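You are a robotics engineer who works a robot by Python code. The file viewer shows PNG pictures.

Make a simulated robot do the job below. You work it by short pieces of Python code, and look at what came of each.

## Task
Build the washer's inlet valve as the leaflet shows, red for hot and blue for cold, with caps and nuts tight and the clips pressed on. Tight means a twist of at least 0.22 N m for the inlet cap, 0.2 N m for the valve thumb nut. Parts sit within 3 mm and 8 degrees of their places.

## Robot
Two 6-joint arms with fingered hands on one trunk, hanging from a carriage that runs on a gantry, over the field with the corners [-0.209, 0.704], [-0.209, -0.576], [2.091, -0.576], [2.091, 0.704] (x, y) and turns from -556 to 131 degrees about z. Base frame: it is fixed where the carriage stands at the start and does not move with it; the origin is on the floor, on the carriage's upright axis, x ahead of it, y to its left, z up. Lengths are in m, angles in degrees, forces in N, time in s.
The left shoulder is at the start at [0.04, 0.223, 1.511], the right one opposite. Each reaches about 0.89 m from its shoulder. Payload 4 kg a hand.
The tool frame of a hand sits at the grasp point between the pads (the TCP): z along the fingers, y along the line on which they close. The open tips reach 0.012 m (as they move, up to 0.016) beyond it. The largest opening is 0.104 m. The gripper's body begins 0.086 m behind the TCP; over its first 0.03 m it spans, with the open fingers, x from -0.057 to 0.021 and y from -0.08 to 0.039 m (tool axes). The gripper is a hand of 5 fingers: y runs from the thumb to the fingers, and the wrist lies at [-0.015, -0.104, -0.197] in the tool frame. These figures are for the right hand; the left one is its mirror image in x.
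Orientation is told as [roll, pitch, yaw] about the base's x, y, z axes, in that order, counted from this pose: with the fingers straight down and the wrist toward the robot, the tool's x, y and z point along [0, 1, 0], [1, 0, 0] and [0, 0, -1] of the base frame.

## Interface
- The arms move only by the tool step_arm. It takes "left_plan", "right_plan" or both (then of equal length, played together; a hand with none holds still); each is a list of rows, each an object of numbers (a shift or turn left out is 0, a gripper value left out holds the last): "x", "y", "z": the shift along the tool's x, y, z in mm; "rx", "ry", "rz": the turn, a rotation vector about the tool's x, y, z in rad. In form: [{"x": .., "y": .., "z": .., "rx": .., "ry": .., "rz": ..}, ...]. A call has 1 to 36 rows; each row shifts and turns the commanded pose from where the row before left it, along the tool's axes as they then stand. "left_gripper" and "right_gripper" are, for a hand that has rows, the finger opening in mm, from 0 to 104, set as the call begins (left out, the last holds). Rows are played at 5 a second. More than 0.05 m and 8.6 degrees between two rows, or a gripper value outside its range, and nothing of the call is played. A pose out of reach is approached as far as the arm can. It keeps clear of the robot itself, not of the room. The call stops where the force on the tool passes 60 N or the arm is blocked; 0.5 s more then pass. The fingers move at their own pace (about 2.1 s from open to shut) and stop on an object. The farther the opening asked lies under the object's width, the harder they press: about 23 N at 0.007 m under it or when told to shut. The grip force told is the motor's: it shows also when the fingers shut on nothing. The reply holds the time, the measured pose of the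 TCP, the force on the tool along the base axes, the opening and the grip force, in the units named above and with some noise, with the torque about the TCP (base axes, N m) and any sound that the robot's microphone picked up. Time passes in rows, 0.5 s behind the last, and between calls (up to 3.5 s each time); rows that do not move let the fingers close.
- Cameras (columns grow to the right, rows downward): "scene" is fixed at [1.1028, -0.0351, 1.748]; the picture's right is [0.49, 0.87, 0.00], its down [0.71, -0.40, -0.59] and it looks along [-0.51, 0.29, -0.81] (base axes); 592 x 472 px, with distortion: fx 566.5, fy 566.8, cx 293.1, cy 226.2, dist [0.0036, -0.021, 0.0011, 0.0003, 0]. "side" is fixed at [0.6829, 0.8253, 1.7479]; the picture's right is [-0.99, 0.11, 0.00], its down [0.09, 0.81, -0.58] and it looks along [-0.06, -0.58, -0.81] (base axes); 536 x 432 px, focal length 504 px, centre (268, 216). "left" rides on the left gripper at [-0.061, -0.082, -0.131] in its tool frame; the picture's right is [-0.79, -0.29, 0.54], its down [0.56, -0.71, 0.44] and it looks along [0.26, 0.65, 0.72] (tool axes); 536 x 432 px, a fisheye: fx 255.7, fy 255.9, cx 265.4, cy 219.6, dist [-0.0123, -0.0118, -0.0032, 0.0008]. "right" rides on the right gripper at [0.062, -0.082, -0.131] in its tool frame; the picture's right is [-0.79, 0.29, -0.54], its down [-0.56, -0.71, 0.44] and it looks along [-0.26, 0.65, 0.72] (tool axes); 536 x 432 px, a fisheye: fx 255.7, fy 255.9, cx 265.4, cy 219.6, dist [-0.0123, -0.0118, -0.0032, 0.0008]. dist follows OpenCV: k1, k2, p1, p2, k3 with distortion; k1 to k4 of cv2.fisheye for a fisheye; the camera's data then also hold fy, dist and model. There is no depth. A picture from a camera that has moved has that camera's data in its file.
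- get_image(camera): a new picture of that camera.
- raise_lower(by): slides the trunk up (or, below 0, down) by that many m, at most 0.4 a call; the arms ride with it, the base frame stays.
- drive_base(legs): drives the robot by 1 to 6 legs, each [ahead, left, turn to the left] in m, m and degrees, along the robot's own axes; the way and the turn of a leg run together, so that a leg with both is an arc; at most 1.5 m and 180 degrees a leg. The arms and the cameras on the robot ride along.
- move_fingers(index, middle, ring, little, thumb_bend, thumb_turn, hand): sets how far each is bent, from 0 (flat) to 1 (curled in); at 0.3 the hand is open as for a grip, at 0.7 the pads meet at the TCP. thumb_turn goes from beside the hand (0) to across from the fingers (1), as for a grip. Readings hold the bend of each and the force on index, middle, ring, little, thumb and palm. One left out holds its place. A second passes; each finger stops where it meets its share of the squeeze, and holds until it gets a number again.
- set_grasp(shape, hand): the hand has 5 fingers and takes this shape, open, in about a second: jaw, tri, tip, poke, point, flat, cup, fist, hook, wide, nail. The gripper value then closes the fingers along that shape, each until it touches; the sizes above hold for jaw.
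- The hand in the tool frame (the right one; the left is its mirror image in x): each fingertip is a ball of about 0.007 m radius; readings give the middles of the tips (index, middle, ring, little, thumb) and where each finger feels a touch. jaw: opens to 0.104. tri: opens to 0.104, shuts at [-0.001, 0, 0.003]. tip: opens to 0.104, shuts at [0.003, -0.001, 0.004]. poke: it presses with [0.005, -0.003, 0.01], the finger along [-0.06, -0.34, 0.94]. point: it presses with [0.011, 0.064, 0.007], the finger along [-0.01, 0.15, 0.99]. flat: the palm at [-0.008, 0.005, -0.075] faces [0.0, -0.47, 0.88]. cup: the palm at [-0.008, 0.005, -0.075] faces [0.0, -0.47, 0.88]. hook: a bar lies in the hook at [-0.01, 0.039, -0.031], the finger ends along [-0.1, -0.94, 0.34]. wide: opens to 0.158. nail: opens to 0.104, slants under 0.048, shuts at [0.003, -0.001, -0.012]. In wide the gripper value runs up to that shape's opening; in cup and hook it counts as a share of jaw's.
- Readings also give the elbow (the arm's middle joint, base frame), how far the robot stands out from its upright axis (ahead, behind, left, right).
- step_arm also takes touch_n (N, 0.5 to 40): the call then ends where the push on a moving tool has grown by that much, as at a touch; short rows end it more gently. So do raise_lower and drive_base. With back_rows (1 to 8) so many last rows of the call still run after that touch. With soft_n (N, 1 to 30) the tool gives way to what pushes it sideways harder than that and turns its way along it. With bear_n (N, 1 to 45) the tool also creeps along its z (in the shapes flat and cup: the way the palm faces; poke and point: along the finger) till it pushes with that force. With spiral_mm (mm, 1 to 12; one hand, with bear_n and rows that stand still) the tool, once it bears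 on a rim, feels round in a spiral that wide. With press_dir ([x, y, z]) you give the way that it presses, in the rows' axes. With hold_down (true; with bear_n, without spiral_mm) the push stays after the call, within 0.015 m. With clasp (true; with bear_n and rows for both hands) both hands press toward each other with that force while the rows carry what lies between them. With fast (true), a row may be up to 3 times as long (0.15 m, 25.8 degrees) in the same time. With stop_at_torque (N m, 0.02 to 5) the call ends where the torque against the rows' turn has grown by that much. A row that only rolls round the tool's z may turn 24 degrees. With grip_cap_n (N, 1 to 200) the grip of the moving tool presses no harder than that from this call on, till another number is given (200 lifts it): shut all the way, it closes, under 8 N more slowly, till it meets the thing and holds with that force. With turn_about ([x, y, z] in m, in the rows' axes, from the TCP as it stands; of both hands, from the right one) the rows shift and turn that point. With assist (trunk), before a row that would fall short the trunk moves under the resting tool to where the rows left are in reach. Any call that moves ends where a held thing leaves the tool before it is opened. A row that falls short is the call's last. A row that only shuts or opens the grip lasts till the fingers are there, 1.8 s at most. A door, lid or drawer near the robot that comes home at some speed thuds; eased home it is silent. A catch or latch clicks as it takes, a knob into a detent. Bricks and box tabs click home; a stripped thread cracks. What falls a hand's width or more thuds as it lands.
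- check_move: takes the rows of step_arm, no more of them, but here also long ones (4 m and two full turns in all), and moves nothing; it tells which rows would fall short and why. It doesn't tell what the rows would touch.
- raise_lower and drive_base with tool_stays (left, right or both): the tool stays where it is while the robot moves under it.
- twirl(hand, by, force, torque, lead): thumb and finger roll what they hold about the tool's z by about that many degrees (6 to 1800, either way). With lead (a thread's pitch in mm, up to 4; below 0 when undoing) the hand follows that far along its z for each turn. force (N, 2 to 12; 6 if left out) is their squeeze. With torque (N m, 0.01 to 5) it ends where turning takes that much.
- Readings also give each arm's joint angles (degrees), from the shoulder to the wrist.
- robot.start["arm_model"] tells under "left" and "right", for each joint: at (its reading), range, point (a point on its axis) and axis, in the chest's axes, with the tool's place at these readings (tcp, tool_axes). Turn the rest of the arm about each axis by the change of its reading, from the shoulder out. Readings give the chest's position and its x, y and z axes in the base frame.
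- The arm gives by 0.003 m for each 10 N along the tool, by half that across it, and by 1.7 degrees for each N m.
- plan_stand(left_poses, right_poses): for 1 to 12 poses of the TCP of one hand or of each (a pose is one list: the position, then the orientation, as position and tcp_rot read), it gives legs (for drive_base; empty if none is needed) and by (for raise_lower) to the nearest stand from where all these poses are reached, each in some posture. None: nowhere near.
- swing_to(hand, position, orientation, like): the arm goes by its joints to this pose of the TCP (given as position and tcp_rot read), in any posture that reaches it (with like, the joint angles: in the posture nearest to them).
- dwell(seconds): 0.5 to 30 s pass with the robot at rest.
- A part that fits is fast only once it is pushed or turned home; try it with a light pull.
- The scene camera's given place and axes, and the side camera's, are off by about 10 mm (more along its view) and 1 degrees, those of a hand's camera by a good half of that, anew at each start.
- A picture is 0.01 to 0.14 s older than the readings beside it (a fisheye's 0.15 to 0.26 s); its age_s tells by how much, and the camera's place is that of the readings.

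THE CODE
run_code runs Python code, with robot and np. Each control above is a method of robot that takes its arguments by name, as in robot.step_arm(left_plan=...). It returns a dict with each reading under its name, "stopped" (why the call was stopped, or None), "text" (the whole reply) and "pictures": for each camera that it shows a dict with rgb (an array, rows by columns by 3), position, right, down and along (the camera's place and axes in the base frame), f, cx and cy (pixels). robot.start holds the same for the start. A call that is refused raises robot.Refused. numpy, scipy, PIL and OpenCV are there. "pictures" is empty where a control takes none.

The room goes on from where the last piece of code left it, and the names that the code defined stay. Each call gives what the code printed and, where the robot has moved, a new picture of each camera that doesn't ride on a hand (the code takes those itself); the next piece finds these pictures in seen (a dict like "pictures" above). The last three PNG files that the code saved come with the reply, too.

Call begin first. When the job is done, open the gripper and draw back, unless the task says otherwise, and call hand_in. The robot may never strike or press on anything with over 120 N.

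Request:
begin()

```text
The code runs in /workdir/runs/start0.
t: 0.0
left_position: [0.4023, 0.5073, 1.0918]
left_tcp_rot: [0.0, 0.0, 0.0]
left_ft_force: [0.0, 0.8, 0.2]
left_wrist_torque: [-0.04, -0.02, -0.03]
left_width: 0.1037
left_gripper_force: 0.1
left_shape: jaw
left_bend: [0.3, 0.3, 0.3, 0.3, 0.3, 0.98]
left_finger forces: [0.0, 0.1, 0.1, 0.0, 0.1, 0.1]
left_fingertips: [[-0.0102, 0.0579, 0.0032], [0.0097, 0.0587, 0.0038], [0.0306, 0.0593, -0.0002], [0.0546, 0.0548, -0.0182], [0.0, -0.0583, 0.0017]]
left_joint angles: [-40.5, 79.1, 0.0, 110.3, 29.6, -25.6, 51.8]
left_elbow: [0.0198, 0.5613, 1.4385]
right_position: [0.624, -0.0058, 0.9816]
right_tcp_rot: [0.0, 0.0, 0.1]
right_ft_force: [0.6, -0.5, -0.6]
right_wrist_torque: [0.01, 0.03, -0.01]
right_width: 0.1036
right_gripper_force: 0.1
right_shape: jaw
right_bend: [0.3, 0.3, 0.3, 0.3, 0.3, 0.98]
right_finger forces: [0.1, 0.1, 0.0, 0.1, 0.0, 0.0]
right_fingertips: [[0.0113, 0.0573, 0.0035], [-0.0099, 0.0592, 0.003], [-0.0314, 0.0592, 0.0007], [-0.055, 0.0549, -0.0182], [0.0002, -0.0594, 0.0019]]
right_joint angles: [28.5, -15.1, 0.0, 56.9, 160.3, 49.9, -169.3]
right_elbow: [0.2247, -0.1326, 1.2353]
trunk travel left (down, up): [-0.764, 0.036]
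robot x, y, heading: [-0.0014, 0.0034, -0.2]
stands out: [0.699, 0.094, 0.631, 0.291]
chest position: [0.0006, 0.001, 1.5108]
chest axes: [[1.0, 0.0, 0.0], [0.0, 1.0, 0.0], [0.0, 0.0, 1.0]]
at 0 s; pictures: scene, side
```

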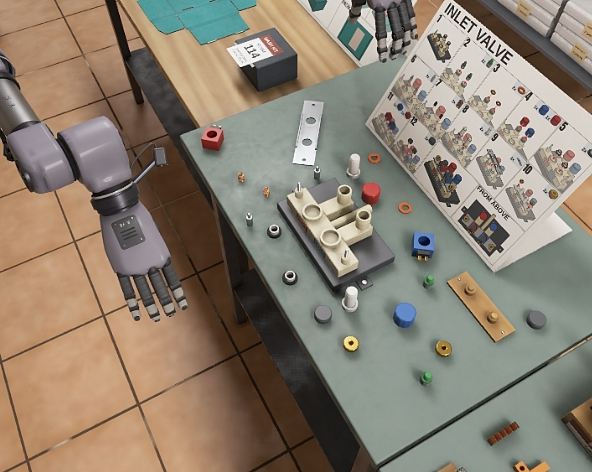

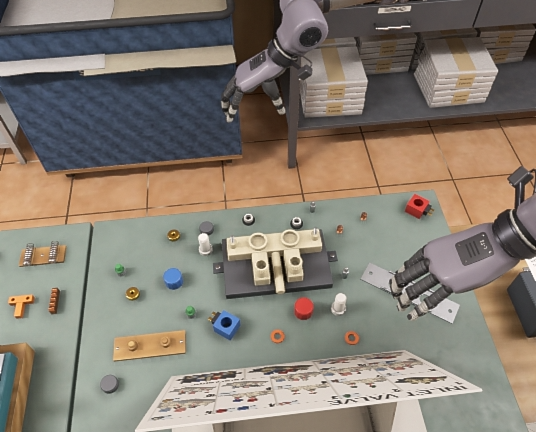

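```python
import numpy as np, cv2, json
from PIL import Image
print(robot.start.keys())
print(robot.start['arm_model'])
for k,v in robot.start['pictures'].items():
    print(k,{a:b for a,b in v.items() if a!='rgb'})
def save(rgb,name,scale=1,box=None):
    im=Image.fromarray(np.asarray(rgb).astype(np.uint8))
    if box: im=im.crop(box)
    if scale!=1: im=im.resize((int(im.width*scale),int(im.height*scale)),Image.LANCZOS)
    im.save(name)
L=robot.get_image(camera='left'); R=robot.get_image(camera='right')
print(L.keys()); print(L['text'])
save(robot.start['pictures']['scene']['rgb'],'a.png',4,(350,0,592,280))
save(L['pictures']['left']['rgb'],'l.png',2)
save(R['pictures']['right']['rgb'],'r.png',2)
```

```text
dict_keys(['stopped', 'text', 't', 'left_position', 'left_tcp_rot', 'left_ft_force', 'left_wrist_torque', 'left_width', 'left_gripper_force', 'left_shape', 'left_bend', 'left_finger forces', 'left_fingertips', 'left_joint angles', 'left_elbow', 'right_position', 'right_tcp_rot', 'right_ft_force', 'right_wrist_torque', 'right_width', 'right_gripper_force', 'right_shape', 'right_bend', 'right_finger forces', 'right_fingertips', 'right_joint angles', 'right_elbow', 'trunk travel left (down, up)', 'robot x, y, heading', 'stands out', 'chest position', 'chest axes', 'pictures', 'arm_model'])
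{'left': {'at': [-40.46, 79.14, 0.0, 110.29, 29.59, -25.63, 51.76], 'range': [[-66.0, 170.0], [-23.0, 147.0], [0.0, 0.0], [2.0, 144.0], [-164.0, 164.0], [-115.0, 115.0], [-172.0, 172.0]], 'point': [[0.04, 0.1523, 0.0], [0.04, 0.223, 0.0], [0.0274, 0.3244, -0.0148], [0.0209, 0.561, -0.069], [0.1002, 0.5552, -0.1351], [0.2983, 0.5224, -0.2229], [0.3314, 0.5223, -0.2669]], 'axis': [[0.0, -1.0, 0.0], [0.7609, 0.0, -0.6489], [0.0, 0.0, 0.0], [-0.6373, -0.1885, -0.7472], [-0.7561, 0.3405, 0.5589], [-0.6278, -0.6187, -0.4722], [-0.6016, 0.0007, 0.7988]], 'slides': [False, False, False, False, False, False, False], 'tcp': [0.4026, 0.5072, -0.4202], 'tool_axes': [[0.0007, 1.0, -0.0004], [1.0, -0.0007, -0.0003], [-0.0003, -0.0004, -1.0]]}, 'right': {'at': [28.54, -15.14, 0.0, 56.92, 160.25, 49.88, -169.25], 'range': [[-66.0, 170.0], [-23.0, 147.0], [0.0, 0.0], [2.0, 144.0], [-164.0, 164.0], [-115.0, 115.0], [-172.0, 172.0]], 'point': [[0.04, -0.1524, 0.0], [0.04, -0.223, 0.0], [0.0876, -0.196, -0.0875], [0.2253, -0.1331, -0.2773], [0.3201, -0.1124, -0.3129], [0.5183, -0.021, -0.333], [0.5514, -0.021, -0.377]], 'axis': [[0.0, -1.0, 0.0], [-0.8785, 0.0, -0.4778], [0.0, 0.0, 0.0], [0.1248, -0.9653, -0.2294], [0.9878, 0.1425, -0.0624], [-0.1488, 0.9825, -0.1123], [0.6019, -0.0001, -0.7986]], 'slides': [False, False, False, False, False, False, False], 'tcp': [0.6228, -0.006, -0.5303], 'tool_axes': [[0.0001, 1.0, 0.0], [1.0, -0.0001, 0.0001], [0.0001, 0.0, -1.0]]}}
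scene {'position': array([ 1.1028, -0.0351,  1.748 ]), 'right': array([0.4897, 0.8719, 0.    ]), 'down': array([ 0.7069, -0.397 , -0.5854]), 'along': array([-0.5104,  0.2867, -0.8107]), 'f': 566.5, 'cx': 293.1, 'cy': 226.2, 'fy': 566.8, 'dist': array([ 0.0036, -0.021 ,  0.0011,  0.0003,  0.    ]), 'model': 'radial', 'age_s': 0.124}
right {'position': array([0.5403, 0.0548, 1.1109]), 'right': array([ 0.2885, -0.7882,  0.5436]), 'down': array([-0.705 , -0.559 , -0.4364]), 'along': array([ 0.6479, -0.2573, -0.717 ]), 'f': 255.7, 'cx': 265.4, 'cy': 219.6, 'fy': 255.9, 'dist': array([-0.0123, -0.0118, -0.0032,  0.0008]), 'model': 'fisheye', 'age_s': 0.182}
left {'position': array([0.321 , 0.4466, 1.2203]), 'right': array([-0.2892, -0.7896, -0.5412]), 'down': array([-0.7051,  0.5581, -0.4375]), 'along': array([ 0.6475,  0.255 , -0.7182]), 'f': 255.7, 'cx': 265.4, 'cy': 219.6, 'fy': 255.9, 'dist': array([-0.0123, -0.0118, -0.0032,  0.0008]), 'model': 'fisheye', 'age_s': 0.255}
side {'position': array([0.6829, 0.8253, 1.7479]), 'right': array([-0.994 ,  0.1096,  0.    ]), 'down': array([ 0.0893,  0.8099, -0.5798]), 'along': array([-0.0636, -0.5763, -0.8148]), 'f': 504.5, 'cx': 268.0, 'cy': 216.0, 'age_s': 0.138}
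dict_keys(['stopped', 'text', 'taken', 'pictures'])
taken
at 0 s; pictures: a.png, l.png, r.png
```

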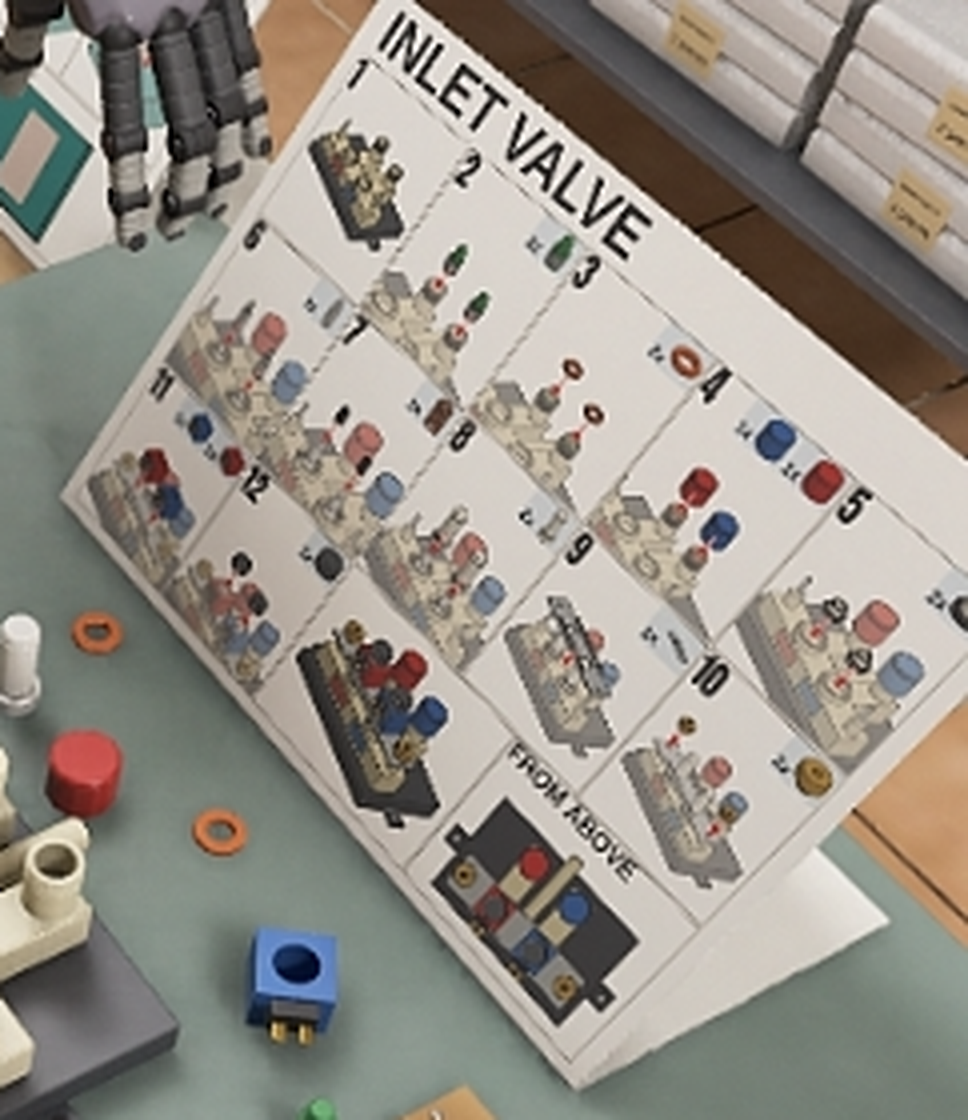

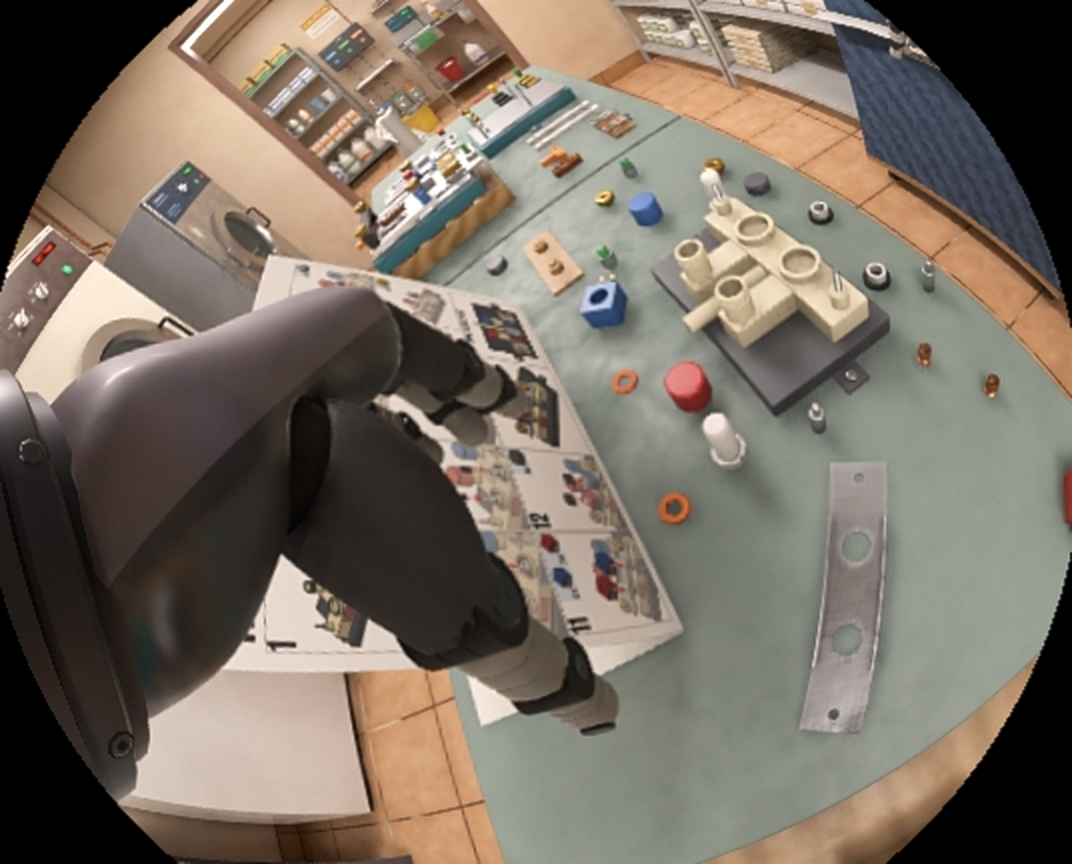

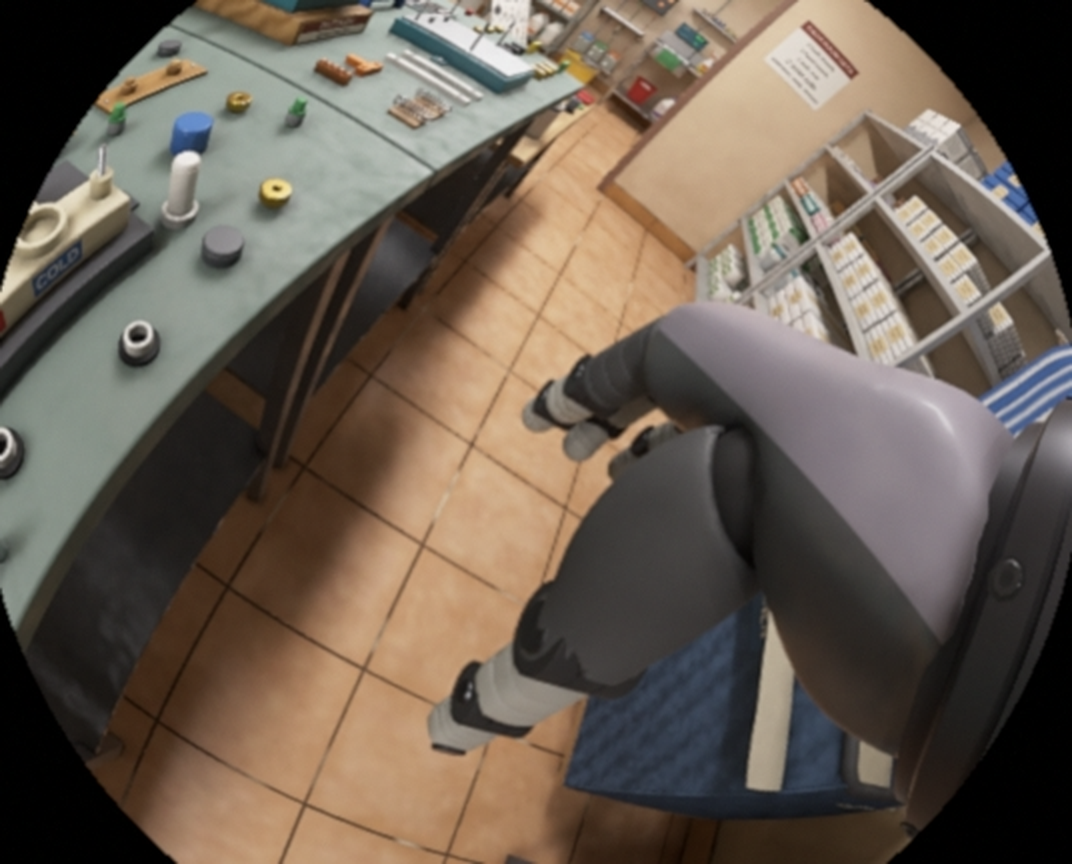

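```python
lib = r'''
import numpy as np, cv2
from PIL import Image, ImageDraw
from scipy.spatial.transform import Rotation as Rot
def save(rgb,name,scale=1,box=None):
    im=Image.fromarray(np.asarray(rgb).astype(np.uint8))
    if box: im=im.crop(box)
    if scale!=1: im=im.resize((int(im.width*scale),int(im.height*scale)),Image.LANCZOS)
    im.save(name)
def camK(c): return np.array([[c['f'],0,c['cx']],[0,c.get('fy',c['f']),c['cy']],[0,0,1.]])
def camR(c): return np.array([c['right'],c['down'],c['along']]).T
def ray(c,u,v):
    K=camK(c); p=np.array([[[u,v]]],float)
    m=c.get('model')
    if m=='fisheye':
        x=(u-c['cx'])/c['f']; y=(v-c['cy'])/c['fy']; td=np.hypot(x,y); k=c['dist']; th=td
        for _ in range(20):
            f=th*(1+k[0]*th**2+k[1]*th**4+k[2]*th**6+k[3]*th**8)-td
            df=1+3*k[0]*th**2+5*k[1]*th**4+7*k[2]*th**6+9*k[3]*th**8
            th-=f/df
        d=np.array([np.sin(th)*x/max(td,1e-9),np.sin(th)*y/max(td,1e-9),np.cos(th)])
    elif m=='radial':
        q=cv2.undistortPoints(p,K,np.array(c['dist'],float))[0,0]; d=np.array([q[0],q[1],1.])
    else: d=np.array([(u-c['cx'])/c['f'],(v-c['cy'])/c['f'],1.])
    d=camR(c)@d
    return np.array(c['position'],float), d/np.linalg.norm(d)
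def proj(c,P):
    P=np.asarray(P,float); sh=P.shape[:-1]; P=P.reshape(-1,3)
    q=(P-np.array(c['position']))@np.linalg.inv(camR(c)).T
    m=c.get('model')
    if m=='fisheye':
        r=np.hypot(q[:,0],q[:,1])+1e-12; th=np.arctan2(r,q[:,2]); k=c['dist']
        td=th*(1+k[0]*th**2+k[1]*th**4+k[2]*th**6+k[3]*th**8)
        x=td*q[:,0]/r; y=td*q[:,1]/r
    else:
        x=q[:,0]/q[:,2]; y=q[:,1]/q[:,2]
        if m=='radial':
            k1,k2,p1,p2,k3=c['dist']; r2=x*x+y*y; s=1+k1*r2+k2*r2**2+k3*r2**3
            x,y=x*s+2*p1*x*y+p2*(r2+2*x*x), y*s+p1*(r2+2*y*y)+2*p2*x*y
    return np.stack([c['cx']+c['f']*x,c['cy']+c.get('fy',c['f'])*y],-1).reshape(sh+(2,))
def onz(c,u,v,z):
    o,d=ray(c,u,v); return o+d*(z-o[2])/d[2]
def tri(obs):
    A=np.zeros((3,3)); b=np.zeros(3); rs=[]
    for c,u,v in obs:
        o,d=ray(c,u,v); M=np.eye(3)-np.outer(d,d); A+=M; b+=M@o; rs.append((o,M))
    P=np.linalg.solve(A,b)
    return P,[float(np.linalg.norm(M@(P-o))) for o,M in rs]
R0=np.array([[0,1,0],[1,0,0],[0,0,-1.]]).T
def rpy2R(r): return Rot.from_euler('xyz',r,degrees=True).as_matrix()@R0
def R2rpy(R): return Rot.from_matrix(R@R0.T).as_euler('xyz',degrees=True)
def warp(c,P):
    uv=proj(c,P).astype(np.float32)
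    return cv2.remap(np.asarray(c['rgb']).astype(np.uint8),uv[...,0],uv[...,1],cv2.INTER_CUBIC)
def ortho(c,z,x0,x1,y0,y1,res=0.0005):
    xs=np.arange(x0,x1,res); ys=np.arange(y1,y0,-res)
    X,Y=np.meshgrid(xs,ys)
    return warp(c,np.stack([X,Y,np.full_like(X,z)],-1))
'''
open('lib0.py','w').write(lib); exec(lib)
np.set_printoptions(precision=4,suppress=True,linewidth=160)
S0=robot.start['pictures']; sc=S0['scene']; sd=S0['side']; lc=L['pictures']['left']; rc=R['pictures']['right']
pts={'washer1':[(sc,374.5,158),(sd,351.5,338),(lc,674/2,508/2)],
'washer2':[(sc,405,208),(sd,278,336.5),(lc,624/2,381/2)],
'grey2':[(sc,537,318),(sd,109,383),(lc,496/2,263/2)],
'nut1':[(sc,350.5,342.5),(sd,173,234),(lc,714/2,163/2),(rc,275/2,188/2)],
'nut2':[(sc,444,347),(sd,132,292.5),(lc,604/2,196/2),(rc,238/2,99/2)],
'ring1':[(sc,312,211.5),(sd,290,238),(lc,799/2,260/2)],
'ring2':[(sc,330,237),(sd,258,241),(lc,754/2,226/2)],
'redcoil':[(sc,212,134),(sd,418,202)],
'leafBL':[(sc,365.5,124),(lc,681/2,632/2)],
}
for k,o in pts.items():
    P,e=tri(o); print(k,P,np.round(e,4))
save(sc['rgb'],'a.png',4,(190,80,450,340))
save(sd['rgb'],'b.png',3,(80,180,470,410))
```

```text
washer1 [0.4925 0.4935 0.883 ] [0.0074 0.0046 0.0098]
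washer2 [0.625  0.475  0.8787] [0.0066 0.0033 0.009 ]
grey2 [0.9245 0.5277 0.8816] [0.0079 0.0028 0.0094]
nut1 [0.812  0.2306 0.8786] [0.0088 0.0043 0.0054 0.0091]
nut2 [0.8921 0.3573 0.8764] [0.0113 0.0019 0.0066 0.0107]
ring1 [0.5778 0.2981 0.9282] [0.0033 0.0055 0.0053]
ring2 [0.6403 0.2974 0.9263] [0.0035 0.005  0.0057]
redcoil [0.2997 0.2298 0.9143] [0.0058 0.0058]
leafBL [0.4055 0.5246 0.8948] [0.0081 0.0081]
at 0 s; pictures: a.png, b.png
```

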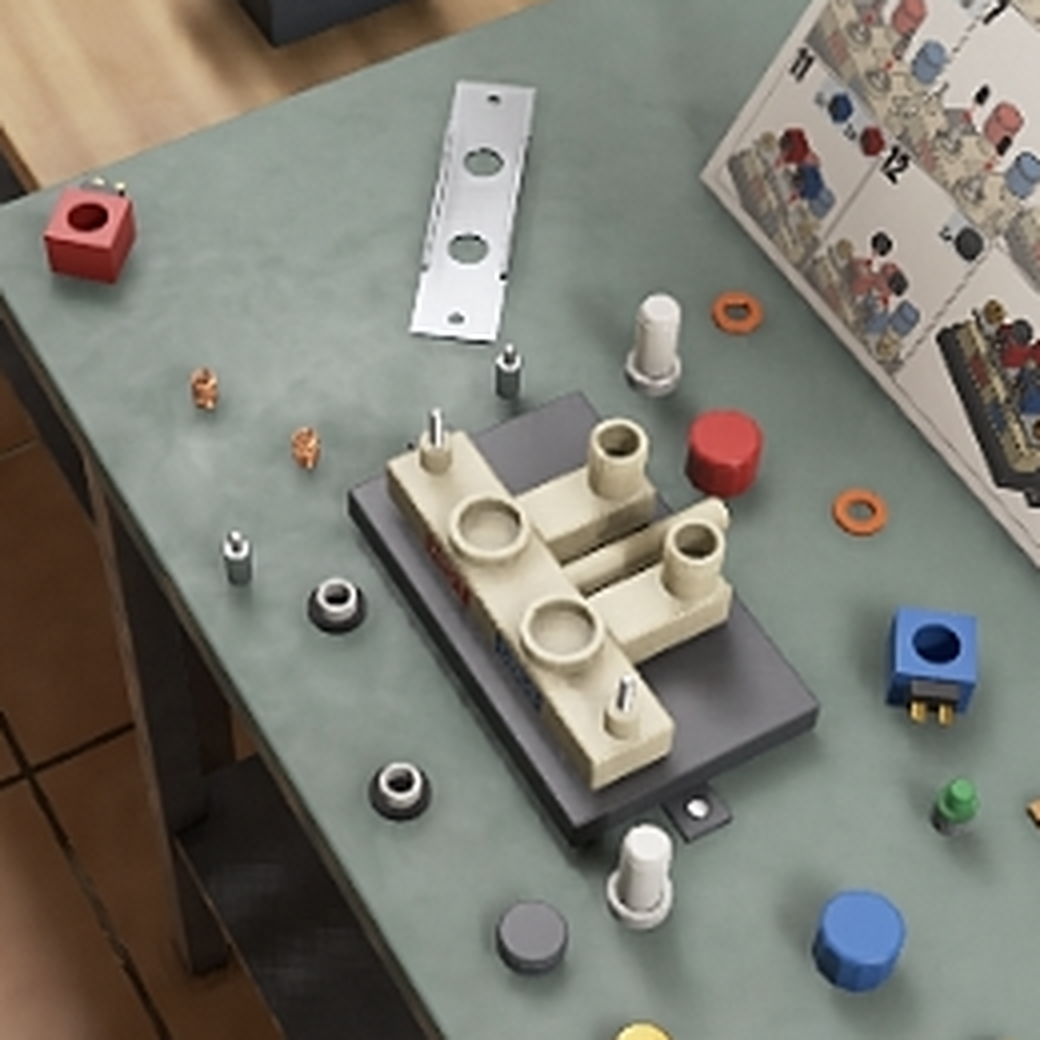

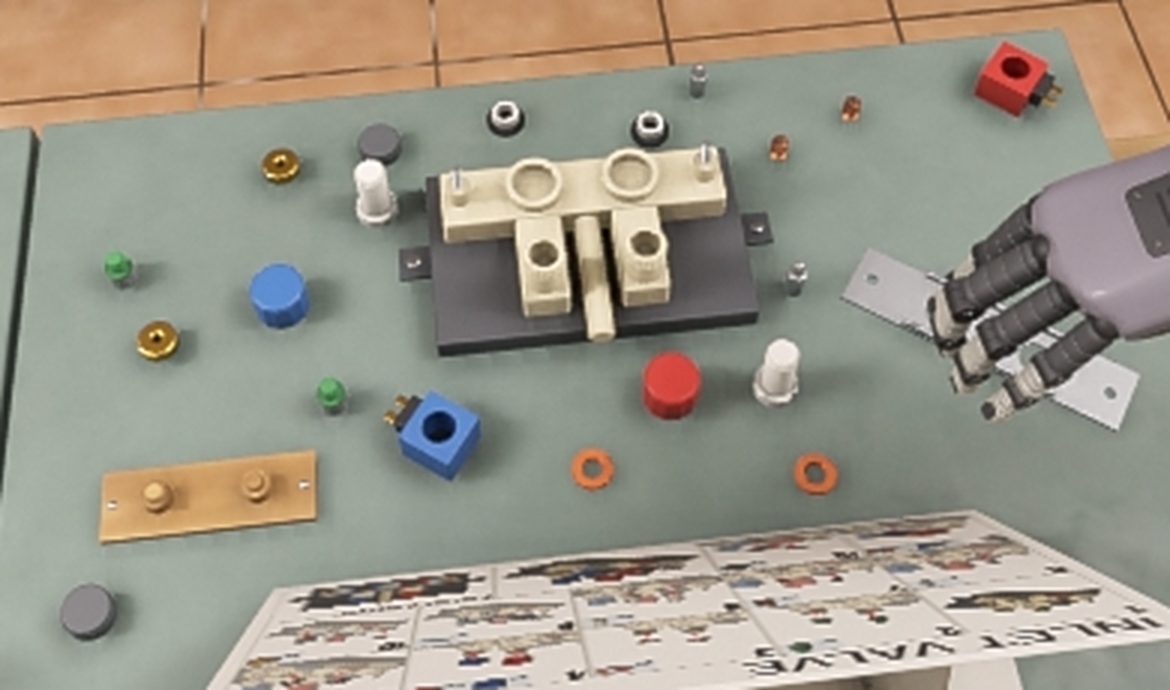

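```python
lib1 = r'''
from scipy.optimize import least_squares
AM=robot.start['arm_model']
def fk_chest(hand,q,pts=False):
    m=AM[hand]; R=np.eye(3); t=np.zeros(3); P=[]
    for i in range(7):
        a=np.array(m['axis'][i],float); p=np.array(m['point'][i],float)
        P.append(R@p+t)
        if np.linalg.norm(a)<0.5: continue
        a=a/np.linalg.norm(a)
        Ri=Rot.from_rotvec(a*np.radians(q[i]-m['at'][i])).as_matrix()
        t=R@(p-Ri@p)+t; R=R@Ri
    p=R@np.array(m['tcp'])+t; Rt=R@np.array(m['tool_axes']).T
    return (p,Rt,P) if pts else (p,Rt)
IDX=[0,1,3,4,5,6]
def ik_chest(hand,p,R,q0):
    rg=np.array(AM[hand]['range'])[IDX]
    def f(x):
        q=np.zeros(7); q[IDX]=x; pp,RR=fk_chest(hand,q)
        return np.r_[(pp-p)*1000,Rot.from_matrix(RR@R.T).as_rotvec()*200]
    x0=np.clip(np.array(q0,float)[IDX],rg[:,0]+.1,rg[:,1]-.1)
    s=least_squares(f,x0,bounds=(rg[:,0],rg[:,1]),max_nfev=60)
    q=np.zeros(7); q[IDX]=s.x
    return q,np.linalg.norm(s.fun)
def ik_all(hand,p,R,n=30):
    rg=np.array(AM[hand]['range']); out=[]; rs=np.random.RandomState(0)
    for i in range(n):
        q,e=ik_chest(hand,p,R,rs.uniform(rg[:,0],rg[:,1]))
        if e<0.5 and not any(np.abs(q-o).max()<2 for o in out): out.append(q)
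    return out
def Rz(a): return Rot.from_euler('z',a,degrees=True).as_matrix()
'''
open('lib1.py','w').write(lib1); exec(lib1)
print('TR',tri([(sd,137,431),(lc,272/2,256/2)]))
print('BL',tri([(sd,404,351),(lc,681/2,632/2),(sc,365.5,124)]))
print('BR',tri([(sd,171,376),(sc,495,271)]))
print('TL',tri([(sd,482,391),(sc,452,-3)]))
for u,v in [(180,133),(377,468)]: print(onz(sc,u,v,0.875))
for u,v in [(434,190),(94,222),(76,420)]: print(onz(sd,u,v,0.875))
for hand,s in (('right',-1),):
  for p in ([0.40,-0.2,-0.55],[0.45,0,-0.55],[0.45,-0.2,-0.45],[0.5,-0.2,-0.45],[0.5,-0.1,-0.35],[0.5,-0.3,-0.35]):
    for yaw in (0,45):
      print(p,yaw,[np.round(q).astype(int).tolist() for q in ik_all(hand,np.array(p),rpy2R([0,0,yaw]),14)])
```

```text
TR (array([0.8217, 0.6693, 1.1208]), [0.002956904817048647, 0.002956904817048494])
BL (array([0.4063, 0.5285, 0.8883]), [0.005305370103894306, 0.010122067159190902, 0.007751511457494235])
BR (array([0.8192, 0.5327, 0.8869]), [0.0021855621832449915, 0.002185562183244962])
TL (array([0.4193, 0.6808, 1.1551]), [0.0014732379578835482, 0.0014732379578836048])
[0.2174 0.1823 0.875 ]
[0.9901 0.1679 0.875 ]
[0.2433 0.1781 0.875 ]
[0.9807 0.1832 0.875 ]
[0.9747 0.5836 0.875 ]
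[0.4, -0.2, -0.55] 0 [[-14, -14, 0, 106, -11, -55, -5]]
[0.4, -0.2, -0.55] 45 [[-7, 19, 0, 92, -132, 60, 127], [-8, 1, 0, 107, 27, -73, -47]]
[0.45, 0, -0.55] 0 []
[0.45, 0, -0.55] 45 [[2, -12, 0, 85, -164, 62, 128]]
[0.45, -0.2, -0.45] 0 [[-3, -17, 0, 115, -13, -74, -7]]
[0.45, -0.2, -0.45] 45 [[3, 22, 0, 100, -134, 74, 138], [2, 1, 0, 115, 26, -89, -39]]
[0.5, -0.2, -0.45] 0 [[5, -14, 0, 106, -12, -73, -4]]
[0.5, -0.2, -0.45] 45 [[11, 18, 0, 90, -136, 75, 134], [11, 1, 0, 105, 26, -87, -40]]
[0.5, -0.1, -0.35] 0 []
[0.5, -0.1, -0.35] 45 [[18, 4, 0, 105, -151, 94, 144], [18, -22, 0, 112, 4, -102, -41]]
[0.5, -0.3, -0.35] 0 [[11, 36, 0, 111, -148, 82, -168], [11, 8, 0, 119, 7, -93, 4]]
[0.5, -0.3, -0.35] 45 [[16, 37, 0, 93, -117, 81, 139], [15, 25, 0, 113, 50, -93, -26]]
at 0 s; pictures: none, as the robot has not moved
```

```python
import time
t0=time.time()
for z in (-0.6,-0.5):
  print('z',z)
  for x in (0.3,0.4,0.5,0.6):
    row=[]
    for y in (-0.45,-0.35,-0.25,-0.15,-0.05):
        p=np.array([x,y,z]); 
        q,e=ik_chest('right',p,rpy2R([0,0,40]),[0,5,0,100,20,-70,-40])
        if e>0.5: row.append('    -     '); continue
        lim=[]
        for s in (-1,1):
            qq=q.copy(); a=40
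            while abs(a-40)<150:
                q2,e=ik_chest('right',p,rpy2R([0,0,a+s*10]),qq)
                if e>0.5 or np.abs(q2-qq).max()>40: break
                a+=s*10; qq=q2
            lim.append(a)
        row.append('%4d..%4d'%tuple(lim))
    print(x,row)
print(time.time()-t0)
```

```text
z -0.6
0.3 ['-110.. 150', '-110.. 140', '-110.. 130', '  10.. 130', '    -     ']
0.4 ['-110.. 120', '-110.. 160', '-110.. 170', ' -10.. 180', '    -     ']
0.5 ['-110..  60', '-110..  90', '-110.. 110', '-110.. 120', '  30.. 110']
0.6 ['    -     ', '    -     ', ' -70..  50', ' -50..  60', ' -30..  60']
z -0.5
0.3 ['-110.. 130', '-110.. 120', ' -30.. 110', '  30.. 100', '    -     ']
0.4 ['-110.. 110', '-110.. 110', '-110.. 110', '  20.. 100', '    -     ']
0.5 ['-110.. 100', '-110.. 160', '-110.. 120', ' -10.. 130', '    -     ']
0.6 ['-100..  40', '-110..  70', '-100..  90', ' -90..  90', '  20..  90']
21.41583776473999
at 0 s; pictures: none, as the robot has not moved
```

```python
lib2 = r'''
import time
ST={'r':robot.start}
def upd(r):
    if 'right_position' in r: ST['r']=r
    if r.get('stopped'): print('STOPPED:',r['stopped'])
    for ln in r['text'].split('\n'):
        if 'sound' in ln.lower() or 'short' in ln.lower() or 'heard' in ln.lower(): print('  >>',ln)
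    return r
def pose(hand='right',r=None):
    r=r or ST['r']; return np.array(r[hand+'_position'],float), rpy2R(r[hand+'_tcp_rot'])
def rows_between(p0,R0_,p1,R1,step=0.03,ang=7.5,nmin=1):
    rv=Rot.from_matrix(R0_.T@R1).as_rotvec()
    n=max(nmin,int(np.ceil(np.linalg.norm(p1-p0)/step-1e-6)),int(np.ceil(np.degrees(np.linalg.norm(rv))/ang-1e-6)))
    rows=[]; R=R0_.copy(); dR=Rot.from_rotvec(rv/n).as_matrix()
    for i in range(n):
        d=R.T@(p1-p0)/n*1000
        rows.append(dict(x=float(d[0]),y=float(d[1]),z=float(d[2]),rx=float(rv[0]/n),ry=float(rv[1]/n),rz=float(rv[2]/n)))
        R=R@dR
    return rows
def step(hand,rows,grip=None,**kw):
    a={hand+'_plan':rows}
    if grip is not None: a[hand+'_gripper']=float(grip)
    return upd(robot.step_arm(**a,**kw))
def show(hand='right',r=None):
    r=r or ST['r']
    print(hand,'p',r[hand+'_position'],'rot',r[hand+'_tcp_rot'],'F',r[hand+'_ft_force'],'T',r[hand+'_wrist_torque'],'w',r[hand+'_width'],'gf',r[hand+'_gripper_force'],'ff',r[hand+'_finger forces'],'q',r[hand+'_joint angles'])
def move(hand,p=None,R=None,step_=0.03,ang=7.5,grip=None,check=True,**kw):
    p0,R0_=pose(hand)
    p1=p0 if p is None else np.array(p,float)
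    R1=R0_ if R is None else (rpy2R(R) if np.ndim(R)==1 else R)
    rows=rows_between(p0,R0_,p1,R1,step_,ang)
    r=None
    for i in range(0,len(rows),36):
        r=step(hand,rows[i:i+36],grip,**kw)
        if r['stopped']: break
    return r
def chk(hand,p,R):
    p0,R0_=pose(hand); R1=rpy2R(R) if np.ndim(R)==1 else R
    rows=rows_between(p0,R0_,np.array(p,float),R1,0.05,8)
    return robot.check_move(**{hand+'_plan':rows[:36]})['text']
def dwell(s=0.5): return upd(robot.dwell(seconds=s))
def pic(cam): return robot.get_image(camera=cam)['pictures'][cam]
'''
open('lib2.py','w').write(lib2); exec(lib2)
A=[]
for i in range(10):
    r=dwell(); A.append(np.r_[r['right_position'],r['right_tcp_rot'],r['right_ft_force'],r['right_joint angles']])
A=np.array(A); print(A.mean(0)); print(A.std(0))
print(r['text'])
print(chk('right',[0.60,-0.06,1.08],[0,0,0]))
print(chk('left',[0.38,0.35,1.16],[0,0,0]))
print([np.round(q).astype(int).tolist() for q in ik_all('right',np.array([0.42,-0.3,-0.38]),rpy2R([0,0,20]),14)])
print([np.round(q).astype(int).tolist() for q in ik_all('left',np.array([0.42,0.3,-0.38]),rpy2R([0,0,-20]),14)])
```

```text
[   0.624    -0.0058    0.9816    0.        0.        0.1      -0.19     -0.2      -0.07     28.5     -15.1       0.       56.9     160.29     49.9
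 -169.3   ]
[0.     0.     0.     0.     0.     0.     0.6745 0.496  0.5551 0.     0.     0.     0.     0.03   0.     0.    ]
t: 5.1
left_position: [0.4023, 0.5073, 1.0918]
left_tcp_rot: [0.0, 0.0, 0.0]
left_ft_force: [0.4, -0.2, 0.2]
left_mean force: [-0.16, 0.05, 0.16]
left_wrist_torque: [0.02, 0.0, 0.0]
left_width: 0.1037
left_gripper_force: 0.1
left_shape: jaw
left_bend: [0.3, 0.3, 0.3, 0.3, 0.3, 0.98]
left_finger forces: [0.1, 0.0, 0.0, 0.0, 0.0, 0.0]
left_fingertips: [[-0.0102, 0.0579, 0.0032], [0.0097, 0.0587, 0.0038], [0.0306, 0.0593, -0.0002], [0.0546, 0.0548, -0.0182], [0.0, -0.0583, 0.0017]]
left_joint angles: [-40.5, 79.1, 0.0, 110.3, 29.6, -25.6, 51.8]
left_elbow: [0.0198, 0.5613, 1.4385]
right_position: [0.624, -0.0058, 0.9816]
right_tcp_rot: [0.0, 0.0, 0.1]
right_ft_force: [-1.2, -0.2, 0.4]
right_mean force: [-0.01, 0.16, 0.25]
right_wrist_torque: [0.01, -0.02, 0.0]
right_width: 0.1036
right_gripper_force: 0.0
right_shape: jaw
right_bend: [0.3, 0.3, 0.3, 0.3, 0.3, 0.98]
right_finger forces: [0.0, 0.0, 0.0, 0.0, 0.1, 0.1]
right_fingertips: [[0.0113, 0.0573, 0.0035], [-0.0099, 0.0592, 0.003], [-0.0314, 0.0592, 0.0007], [-0.055, 0.0549, -0.0182], [0.0002, -0.0594, 0.0019]]
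right_joint angles: [28.5, -15.1, 0.0, 56.9, 160.3, 49.9, -169.3]
right_elbow: [0.2247, -0.1326, 1.2353]
trunk travel left (down, up): [-0.764, 0.036]
robot x, y, heading: [-0.0014, 0.0034, -0.2]
stands out: [0.699, 0.094, 0.631, 0.291]
chest position: [0.0006, 0.001, 1.5108]
chest axes: [[1.0, 0.0, 0.0], [0.0, 1.0, 0.0], [0.0, 0.0, 1.0]]
right hand would fall short: row 1, 2, 3 (row 1: the arm would meet the robot's body; short by 0.037 m and 0.0 degrees; no clear posture reaches the last pose from here; it does with the tool turned by [21.0, 21.0, 0.0] degrees about the base axes; with assist the robot looks for a place from which the rows are in reach)
right fingertips at the last pose, as now bent (base frame): [[0.657, -0.049, 1.076], [0.658, -0.07, 1.075], [0.658, -0.091, 1.079], [0.654, -0.115, 1.097], [0.54, -0.06, 1.077]]
left hand would fall short: row 1, 2, 3, 4 (row 1: the arm can't take that pose from this posture; short by 0.036 m and 0.0 degrees; another posture of the arm reaches the last pose; with assist the robot looks for a place from which the rows are in reach)
left fingertips at the last pose, as now bent (base frame): [[0.438, 0.339, 1.156], [0.439, 0.36, 1.155], [0.439, 0.381, 1.159], [0.435, 0.405, 1.177], [0.321, 0.35, 1.157]]
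[[-6, 24, 0, 131, 29, -84, -2]]
[[-6, 24, 0, 130, 29, -84, -2]]
at 5 s; pictures: scene, side
```

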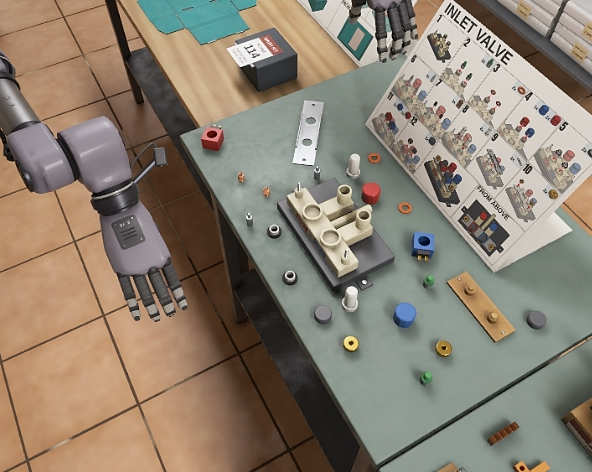

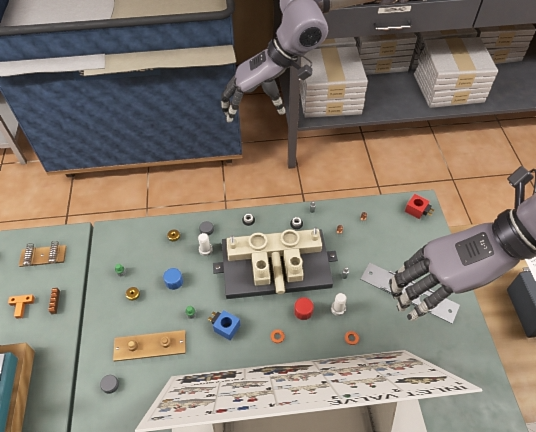

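```python
def simswing(hand,q1,chest=np.array([0,0,1.511]),Rc=np.eye(3)):
    q0=np.array(ST['r'][hand+'_joint angles'])
    for s in np.linspace(0,1,9):
        p,R,P=fk_chest(hand,q0+(q1-q0)*s,True)
        print(np.round(chest+Rc@p,3),np.round(R2rpy(Rc@R)),np.round(chest+Rc@P[5],3))
ql=ik_all('left',np.array([0.42,0.3,-0.38]),rpy2R([0,0,-20]),14)[0]
qr=ik_all('right',np.array([0.42,-0.3,-0.38]),rpy2R([0,0,20]),14)[0]
simswing('left',ql); print(); simswing('right',qr)
for u,v in [(292,167),(240,160),(70,175)]: print(onz(sd,u,v,0.0))
for z in (0.8,0.9): print(onz(sd,232,55,z),onz(sd,300,0,z))
```

```text
[0.402 0.507 1.09 ] [-0.  0.  0.] [0.298 0.522 1.288]
[0.398 0.497 1.086] [ 1. -0.  0.] [0.293 0.507 1.284]
[0.396 0.481 1.083] [ 2.  0. -0.] [0.292 0.488 1.281]
[0.396 0.459 1.082] [ 3.  1. -1.] [0.294 0.468 1.281]
[0.398 0.433 1.083] [ 2.  1. -3.] [0.299 0.445 1.283]
[0.403 0.403 1.089] [ 2.  2. -6.] [0.305 0.422 1.289]
[0.408 0.37  1.098] [  1.   2. -10.] [0.312 0.397 1.299]
[0.414 0.335 1.112] [  1.   1. -15.] [0.32  0.373 1.312]
[0.42  0.3   1.131] [ -0.  -0. -20.] [0.327 0.35  1.328]

[ 0.622 -0.006  0.98 ] [-0.  0.  0.] [ 0.518 -0.021  1.177]
[ 0.686 -0.101  1.023] [  1. -24. -13.] [ 0.511 -0.079  1.16 ]
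[ 0.713 -0.161  1.095] [  7. -47. -17.] [ 0.498 -0.139  1.151]
[ 0.704 -0.178  1.16 ] [ 11. -63.  -9.] [ 0.481 -0.197  1.154]
[ 0.666 -0.168  1.191] [  1. -67.  17.] [ 0.459 -0.25   1.17 ]
[ 0.611 -0.161  1.182] [ -6. -58.  38.] [ 0.432 -0.294  1.198]
[ 0.549 -0.181  1.152] [ -1. -40.  42.] [ 0.401 -0.327  1.236]
[ 0.484 -0.232  1.129] [  3. -19.  35.] [ 0.366 -0.345  1.281]
[ 0.42  -0.3    1.131] [ 0.  0. 20.] [ 0.327 -0.35   1.328]
[ 0.4074 -0.672   0.    ]
[ 0.6402 -0.7406  0.    ]
[ 1.4098 -0.7347  0.    ]
[ 0.651  -0.4429  0.8   ] [ 0.407  -0.7074  0.8   ]
[ 0.6544 -0.3091  0.9   ] [ 0.4361 -0.5457  0.9   ]
at 5 s; pictures: none, as the robot has not moved
```

```python
r=upd(robot.swing_to(hand='left',position=[0.42,0.3,1.131],orientation=[0,0,-20],like=[float(x) for x in ql])); show('left')
r=upd(robot.swing_to(hand='right',position=[0.42,-0.3,1.131],orientation=[0,0,20],like=[float(x) for x in qr])); show('right')
print(r['stands out'],r['chest position'])
save(pic('right')['rgb'],'r.png',1.5)
```

```text
left p [0.42, 0.3002, 1.1312] rot [0.2, 0.2, -20.1] F [-0.1, -0.1, 0.1] T [-0.01, -0.05, -0.03] w 0.1036 gf 0.1 ff [0.0, 0.0, 0.0, 0.1, 0.0, 0.0] q [-6.0, 23.6, 0.0, 130.4, 29.0, -84.0, -2.3]
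right p [0.4203, -0.2999, 1.1308] rot [0.0, 0.0, 19.8] F [0.4, 0.4, -0.1] T [0.0, 0.02, 0.02] w 0.1035 gf 0.1 ff [0.0, 0.0, 0.1, 0.0, 0.1, 0.1] q [-6.1, 23.9, 0.0, 130.5, 29.1, -83.7, -1.8]
[0.499, 0.094, 0.43, 0.431] [0.0008, 0.0003, 1.511]
at 11 s; pictures: scene, side, r.png
```

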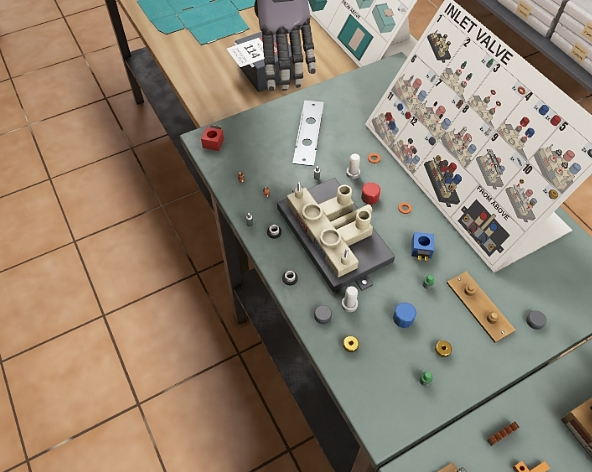

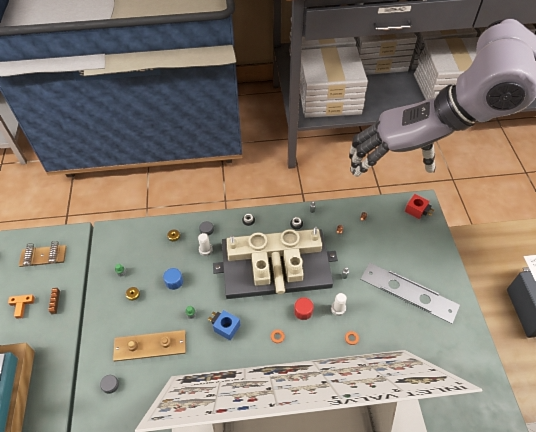

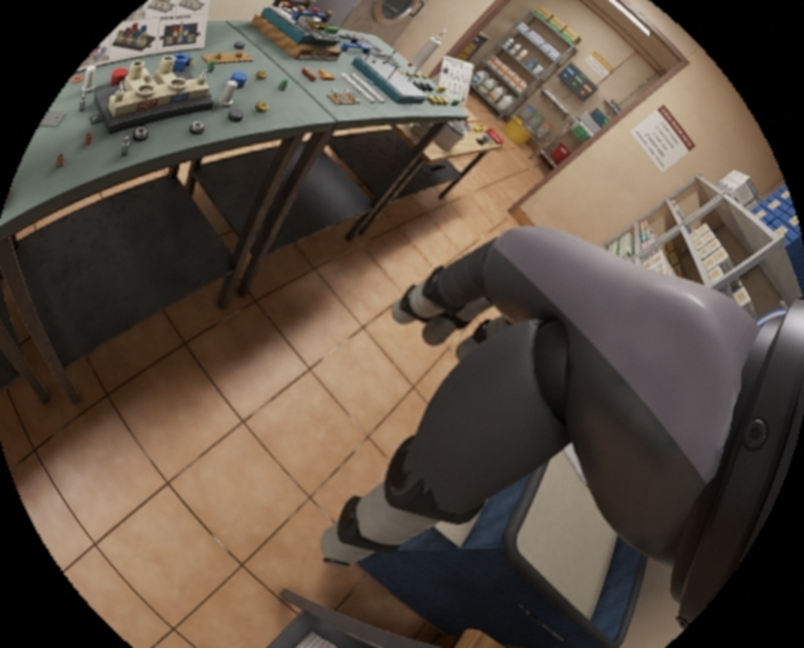

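```python
r=upd(robot.drive_base(legs=[[0.36,-0.14,0],[0,0,90]])); print(r['text'])
save(pic('right')['rgb'],'r.png',1.5)
```

```text
t: 17.5
left_position: [0.0526, 0.2819, 1.1304]
left_tcp_rot: [0.1, 0.1, 70.1]
left_ft_force: [-0.9, 0.0, 0.1]
left_wrist_torque: [0.0, -0.02, -0.02]
left_width: 0.1036
left_gripper_force: 0.1
left_shape: jaw
left_bend: [0.3, 0.3, 0.3, 0.3, 0.3, 0.98]
left_finger forces: [0.0, 0.0, 0.0, 0.0, 0.1, 0.0]
left_fingertips: [[-0.0102, 0.0579, 0.0032], [0.0097, 0.0587, 0.0038], [0.0306, 0.0593, -0.0002], [0.0546, 0.0548, -0.0182], [0.0, -0.0583, 0.0017]]
left_joint angles: [-6.0, 23.8, 0.0, 130.5, 29.2, -83.9, -2.0]
left_elbow: [-0.0069, -0.1028, 1.1911]
right_position: [0.6517, 0.2825, 1.1317]
right_tcp_rot: [-0.1, 0.2, 110.0]
right_ft_force: [-1.4, 0.2, -0.5]
right_wrist_torque: [0.01, 0.01, 0.0]
right_width: 0.1035
right_gripper_force: 0.0
right_shape: jaw
right_bend: [0.3, 0.3, 0.3, 0.3, 0.3, 0.98]
right_finger forces: [0.0, 0.1, 0.0, 0.0, 0.1, 0.0]
right_fingertips: [[0.0113, 0.0573, 0.0035], [-0.0099, 0.0592, 0.003], [-0.0314, 0.0592, 0.0007], [-0.055, 0.0549, -0.0182], [0.0002, -0.0594, 0.0019]]
right_joint angles: [-6.0, 23.8, 0.0, 130.5, 29.0, -83.8, -2.0]
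right_elbow: [0.7128, -0.1009, 1.1915]
trunk travel left (down, up): [-0.764, 0.036]
robot x, y, heading: [0.3542, -0.14, 90.1]
stands out: [0.5, 0.094, 0.431, 0.431]
chest position: [0.3536, -0.1376, 1.5111]
chest axes: [[-0.0016, 1.0, 0.0], [-1.0, -0.0016, 0.0001], [0.0001, 0.0, 1.0]]
at 18 s; pictures: scene, side, r.png
```

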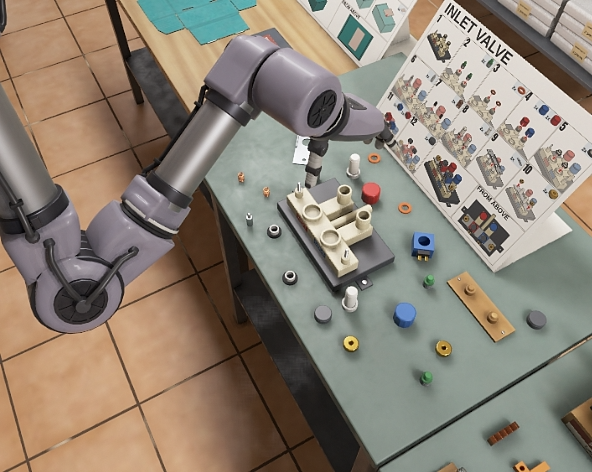

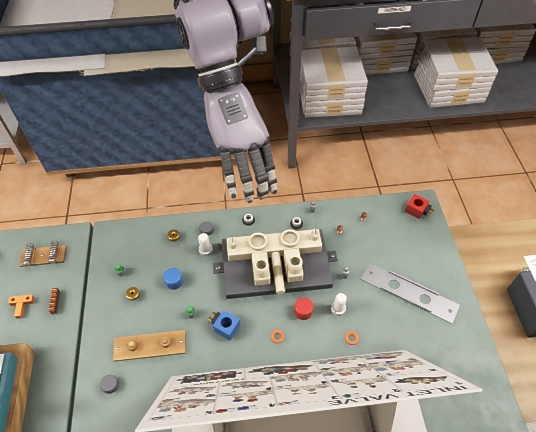

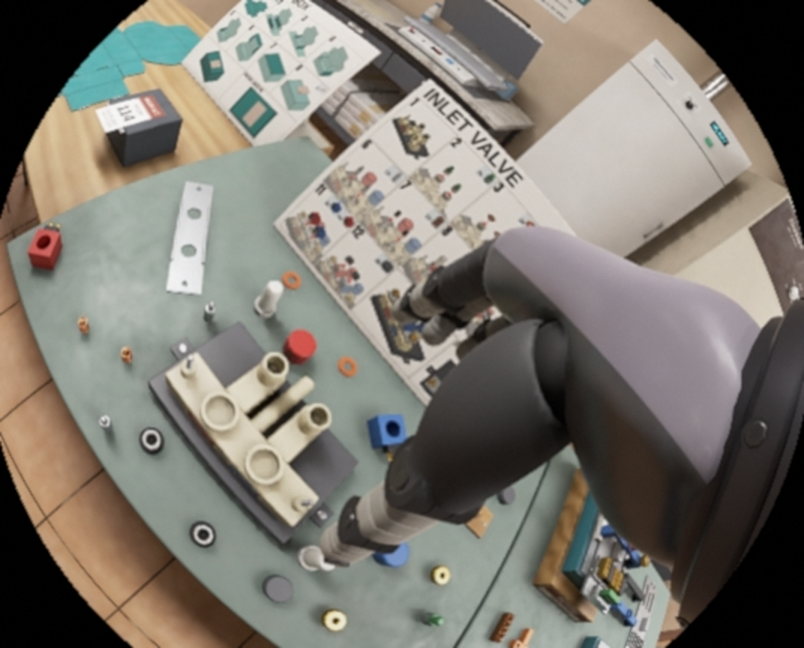

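```python
import pickle
VIEWS=[]
def snap(hand='right',n=3,tag=''):
    r=dwell(0.5)
    cs=[pic(hand) for i in range(n)]
    c=dict(cs[-1]); c['rgb']=np.mean([x['rgb'].astype(np.float32) for x in cs],0)
    c['tp'],c['tR']=pose(hand); c['hand']=hand; c['tag']=tag; c['q']=np.array(r[hand+'_joint angles'])
    c['chest']=(np.array(r['chest position']),np.array(r['chest axes'])); c['tips']=np.array(r[hand+'_fingertips']); c['i']=len(VIEWS)
    VIEWS.append(c); return c
snap(tag='home')
upd(robot.set_grasp(shape='fist',hand='right'))
for p in ([0.56,0.48,1.03],[0.66,0.48,1.03],[0.76,0.48,1.03],[0.82,0.47,1.03]):
    print(p,chk('right',p,[0,0,70]).split('\n')[0])
```

```text
[0.56, 0.48, 1.03] every row is in reach
[0.66, 0.48, 1.03] every row is in reach
[0.76, 0.48, 1.03] every row is in reach
[0.82, 0.47, 1.03] every row is in reach
at 20 s; pictures: scene, side
```

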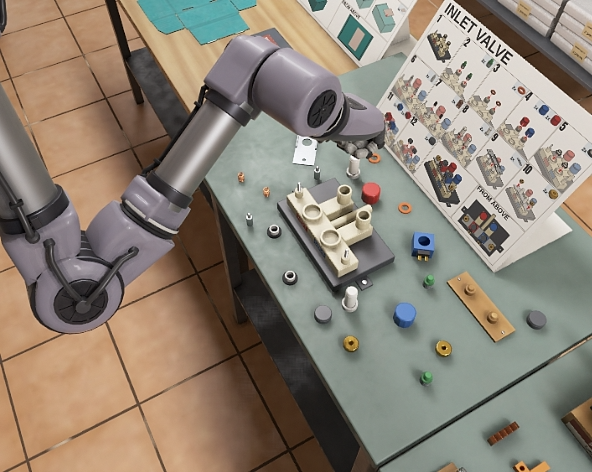

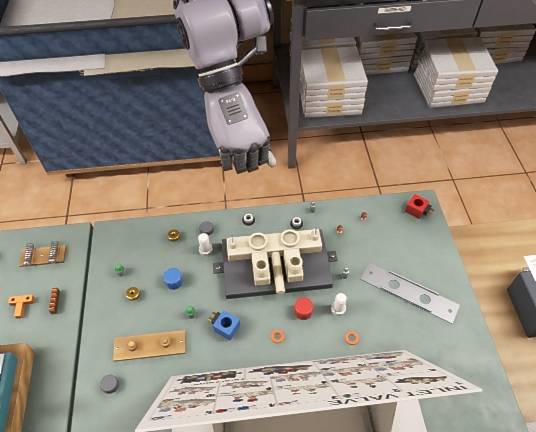

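```python
move('right',[0.60,0.48,1.03],[0,0,75],touch_n=None) if False else move('right',[0.60,0.48,1.03],[0,0,75]); show()
c=snap(tag='leaf'); save(c['rgb'],'r.png',2)
```

```text
right p [0.597, 0.4786, 1.0303] rot [-0.3, -0.1, 75.0] F [-0.2, 0.3, 0.1] T [0.0, 0.02, -0.01] w 0.0 gf 0.2 ff [0.1, 0.0, 0.0, 0.0, 0.0, 0.0] q [23.0, -6.5, 0.0, 73.7, -17.7, -61.5, 19.1]
at 22 s; pictures: scene, side, r.png
```

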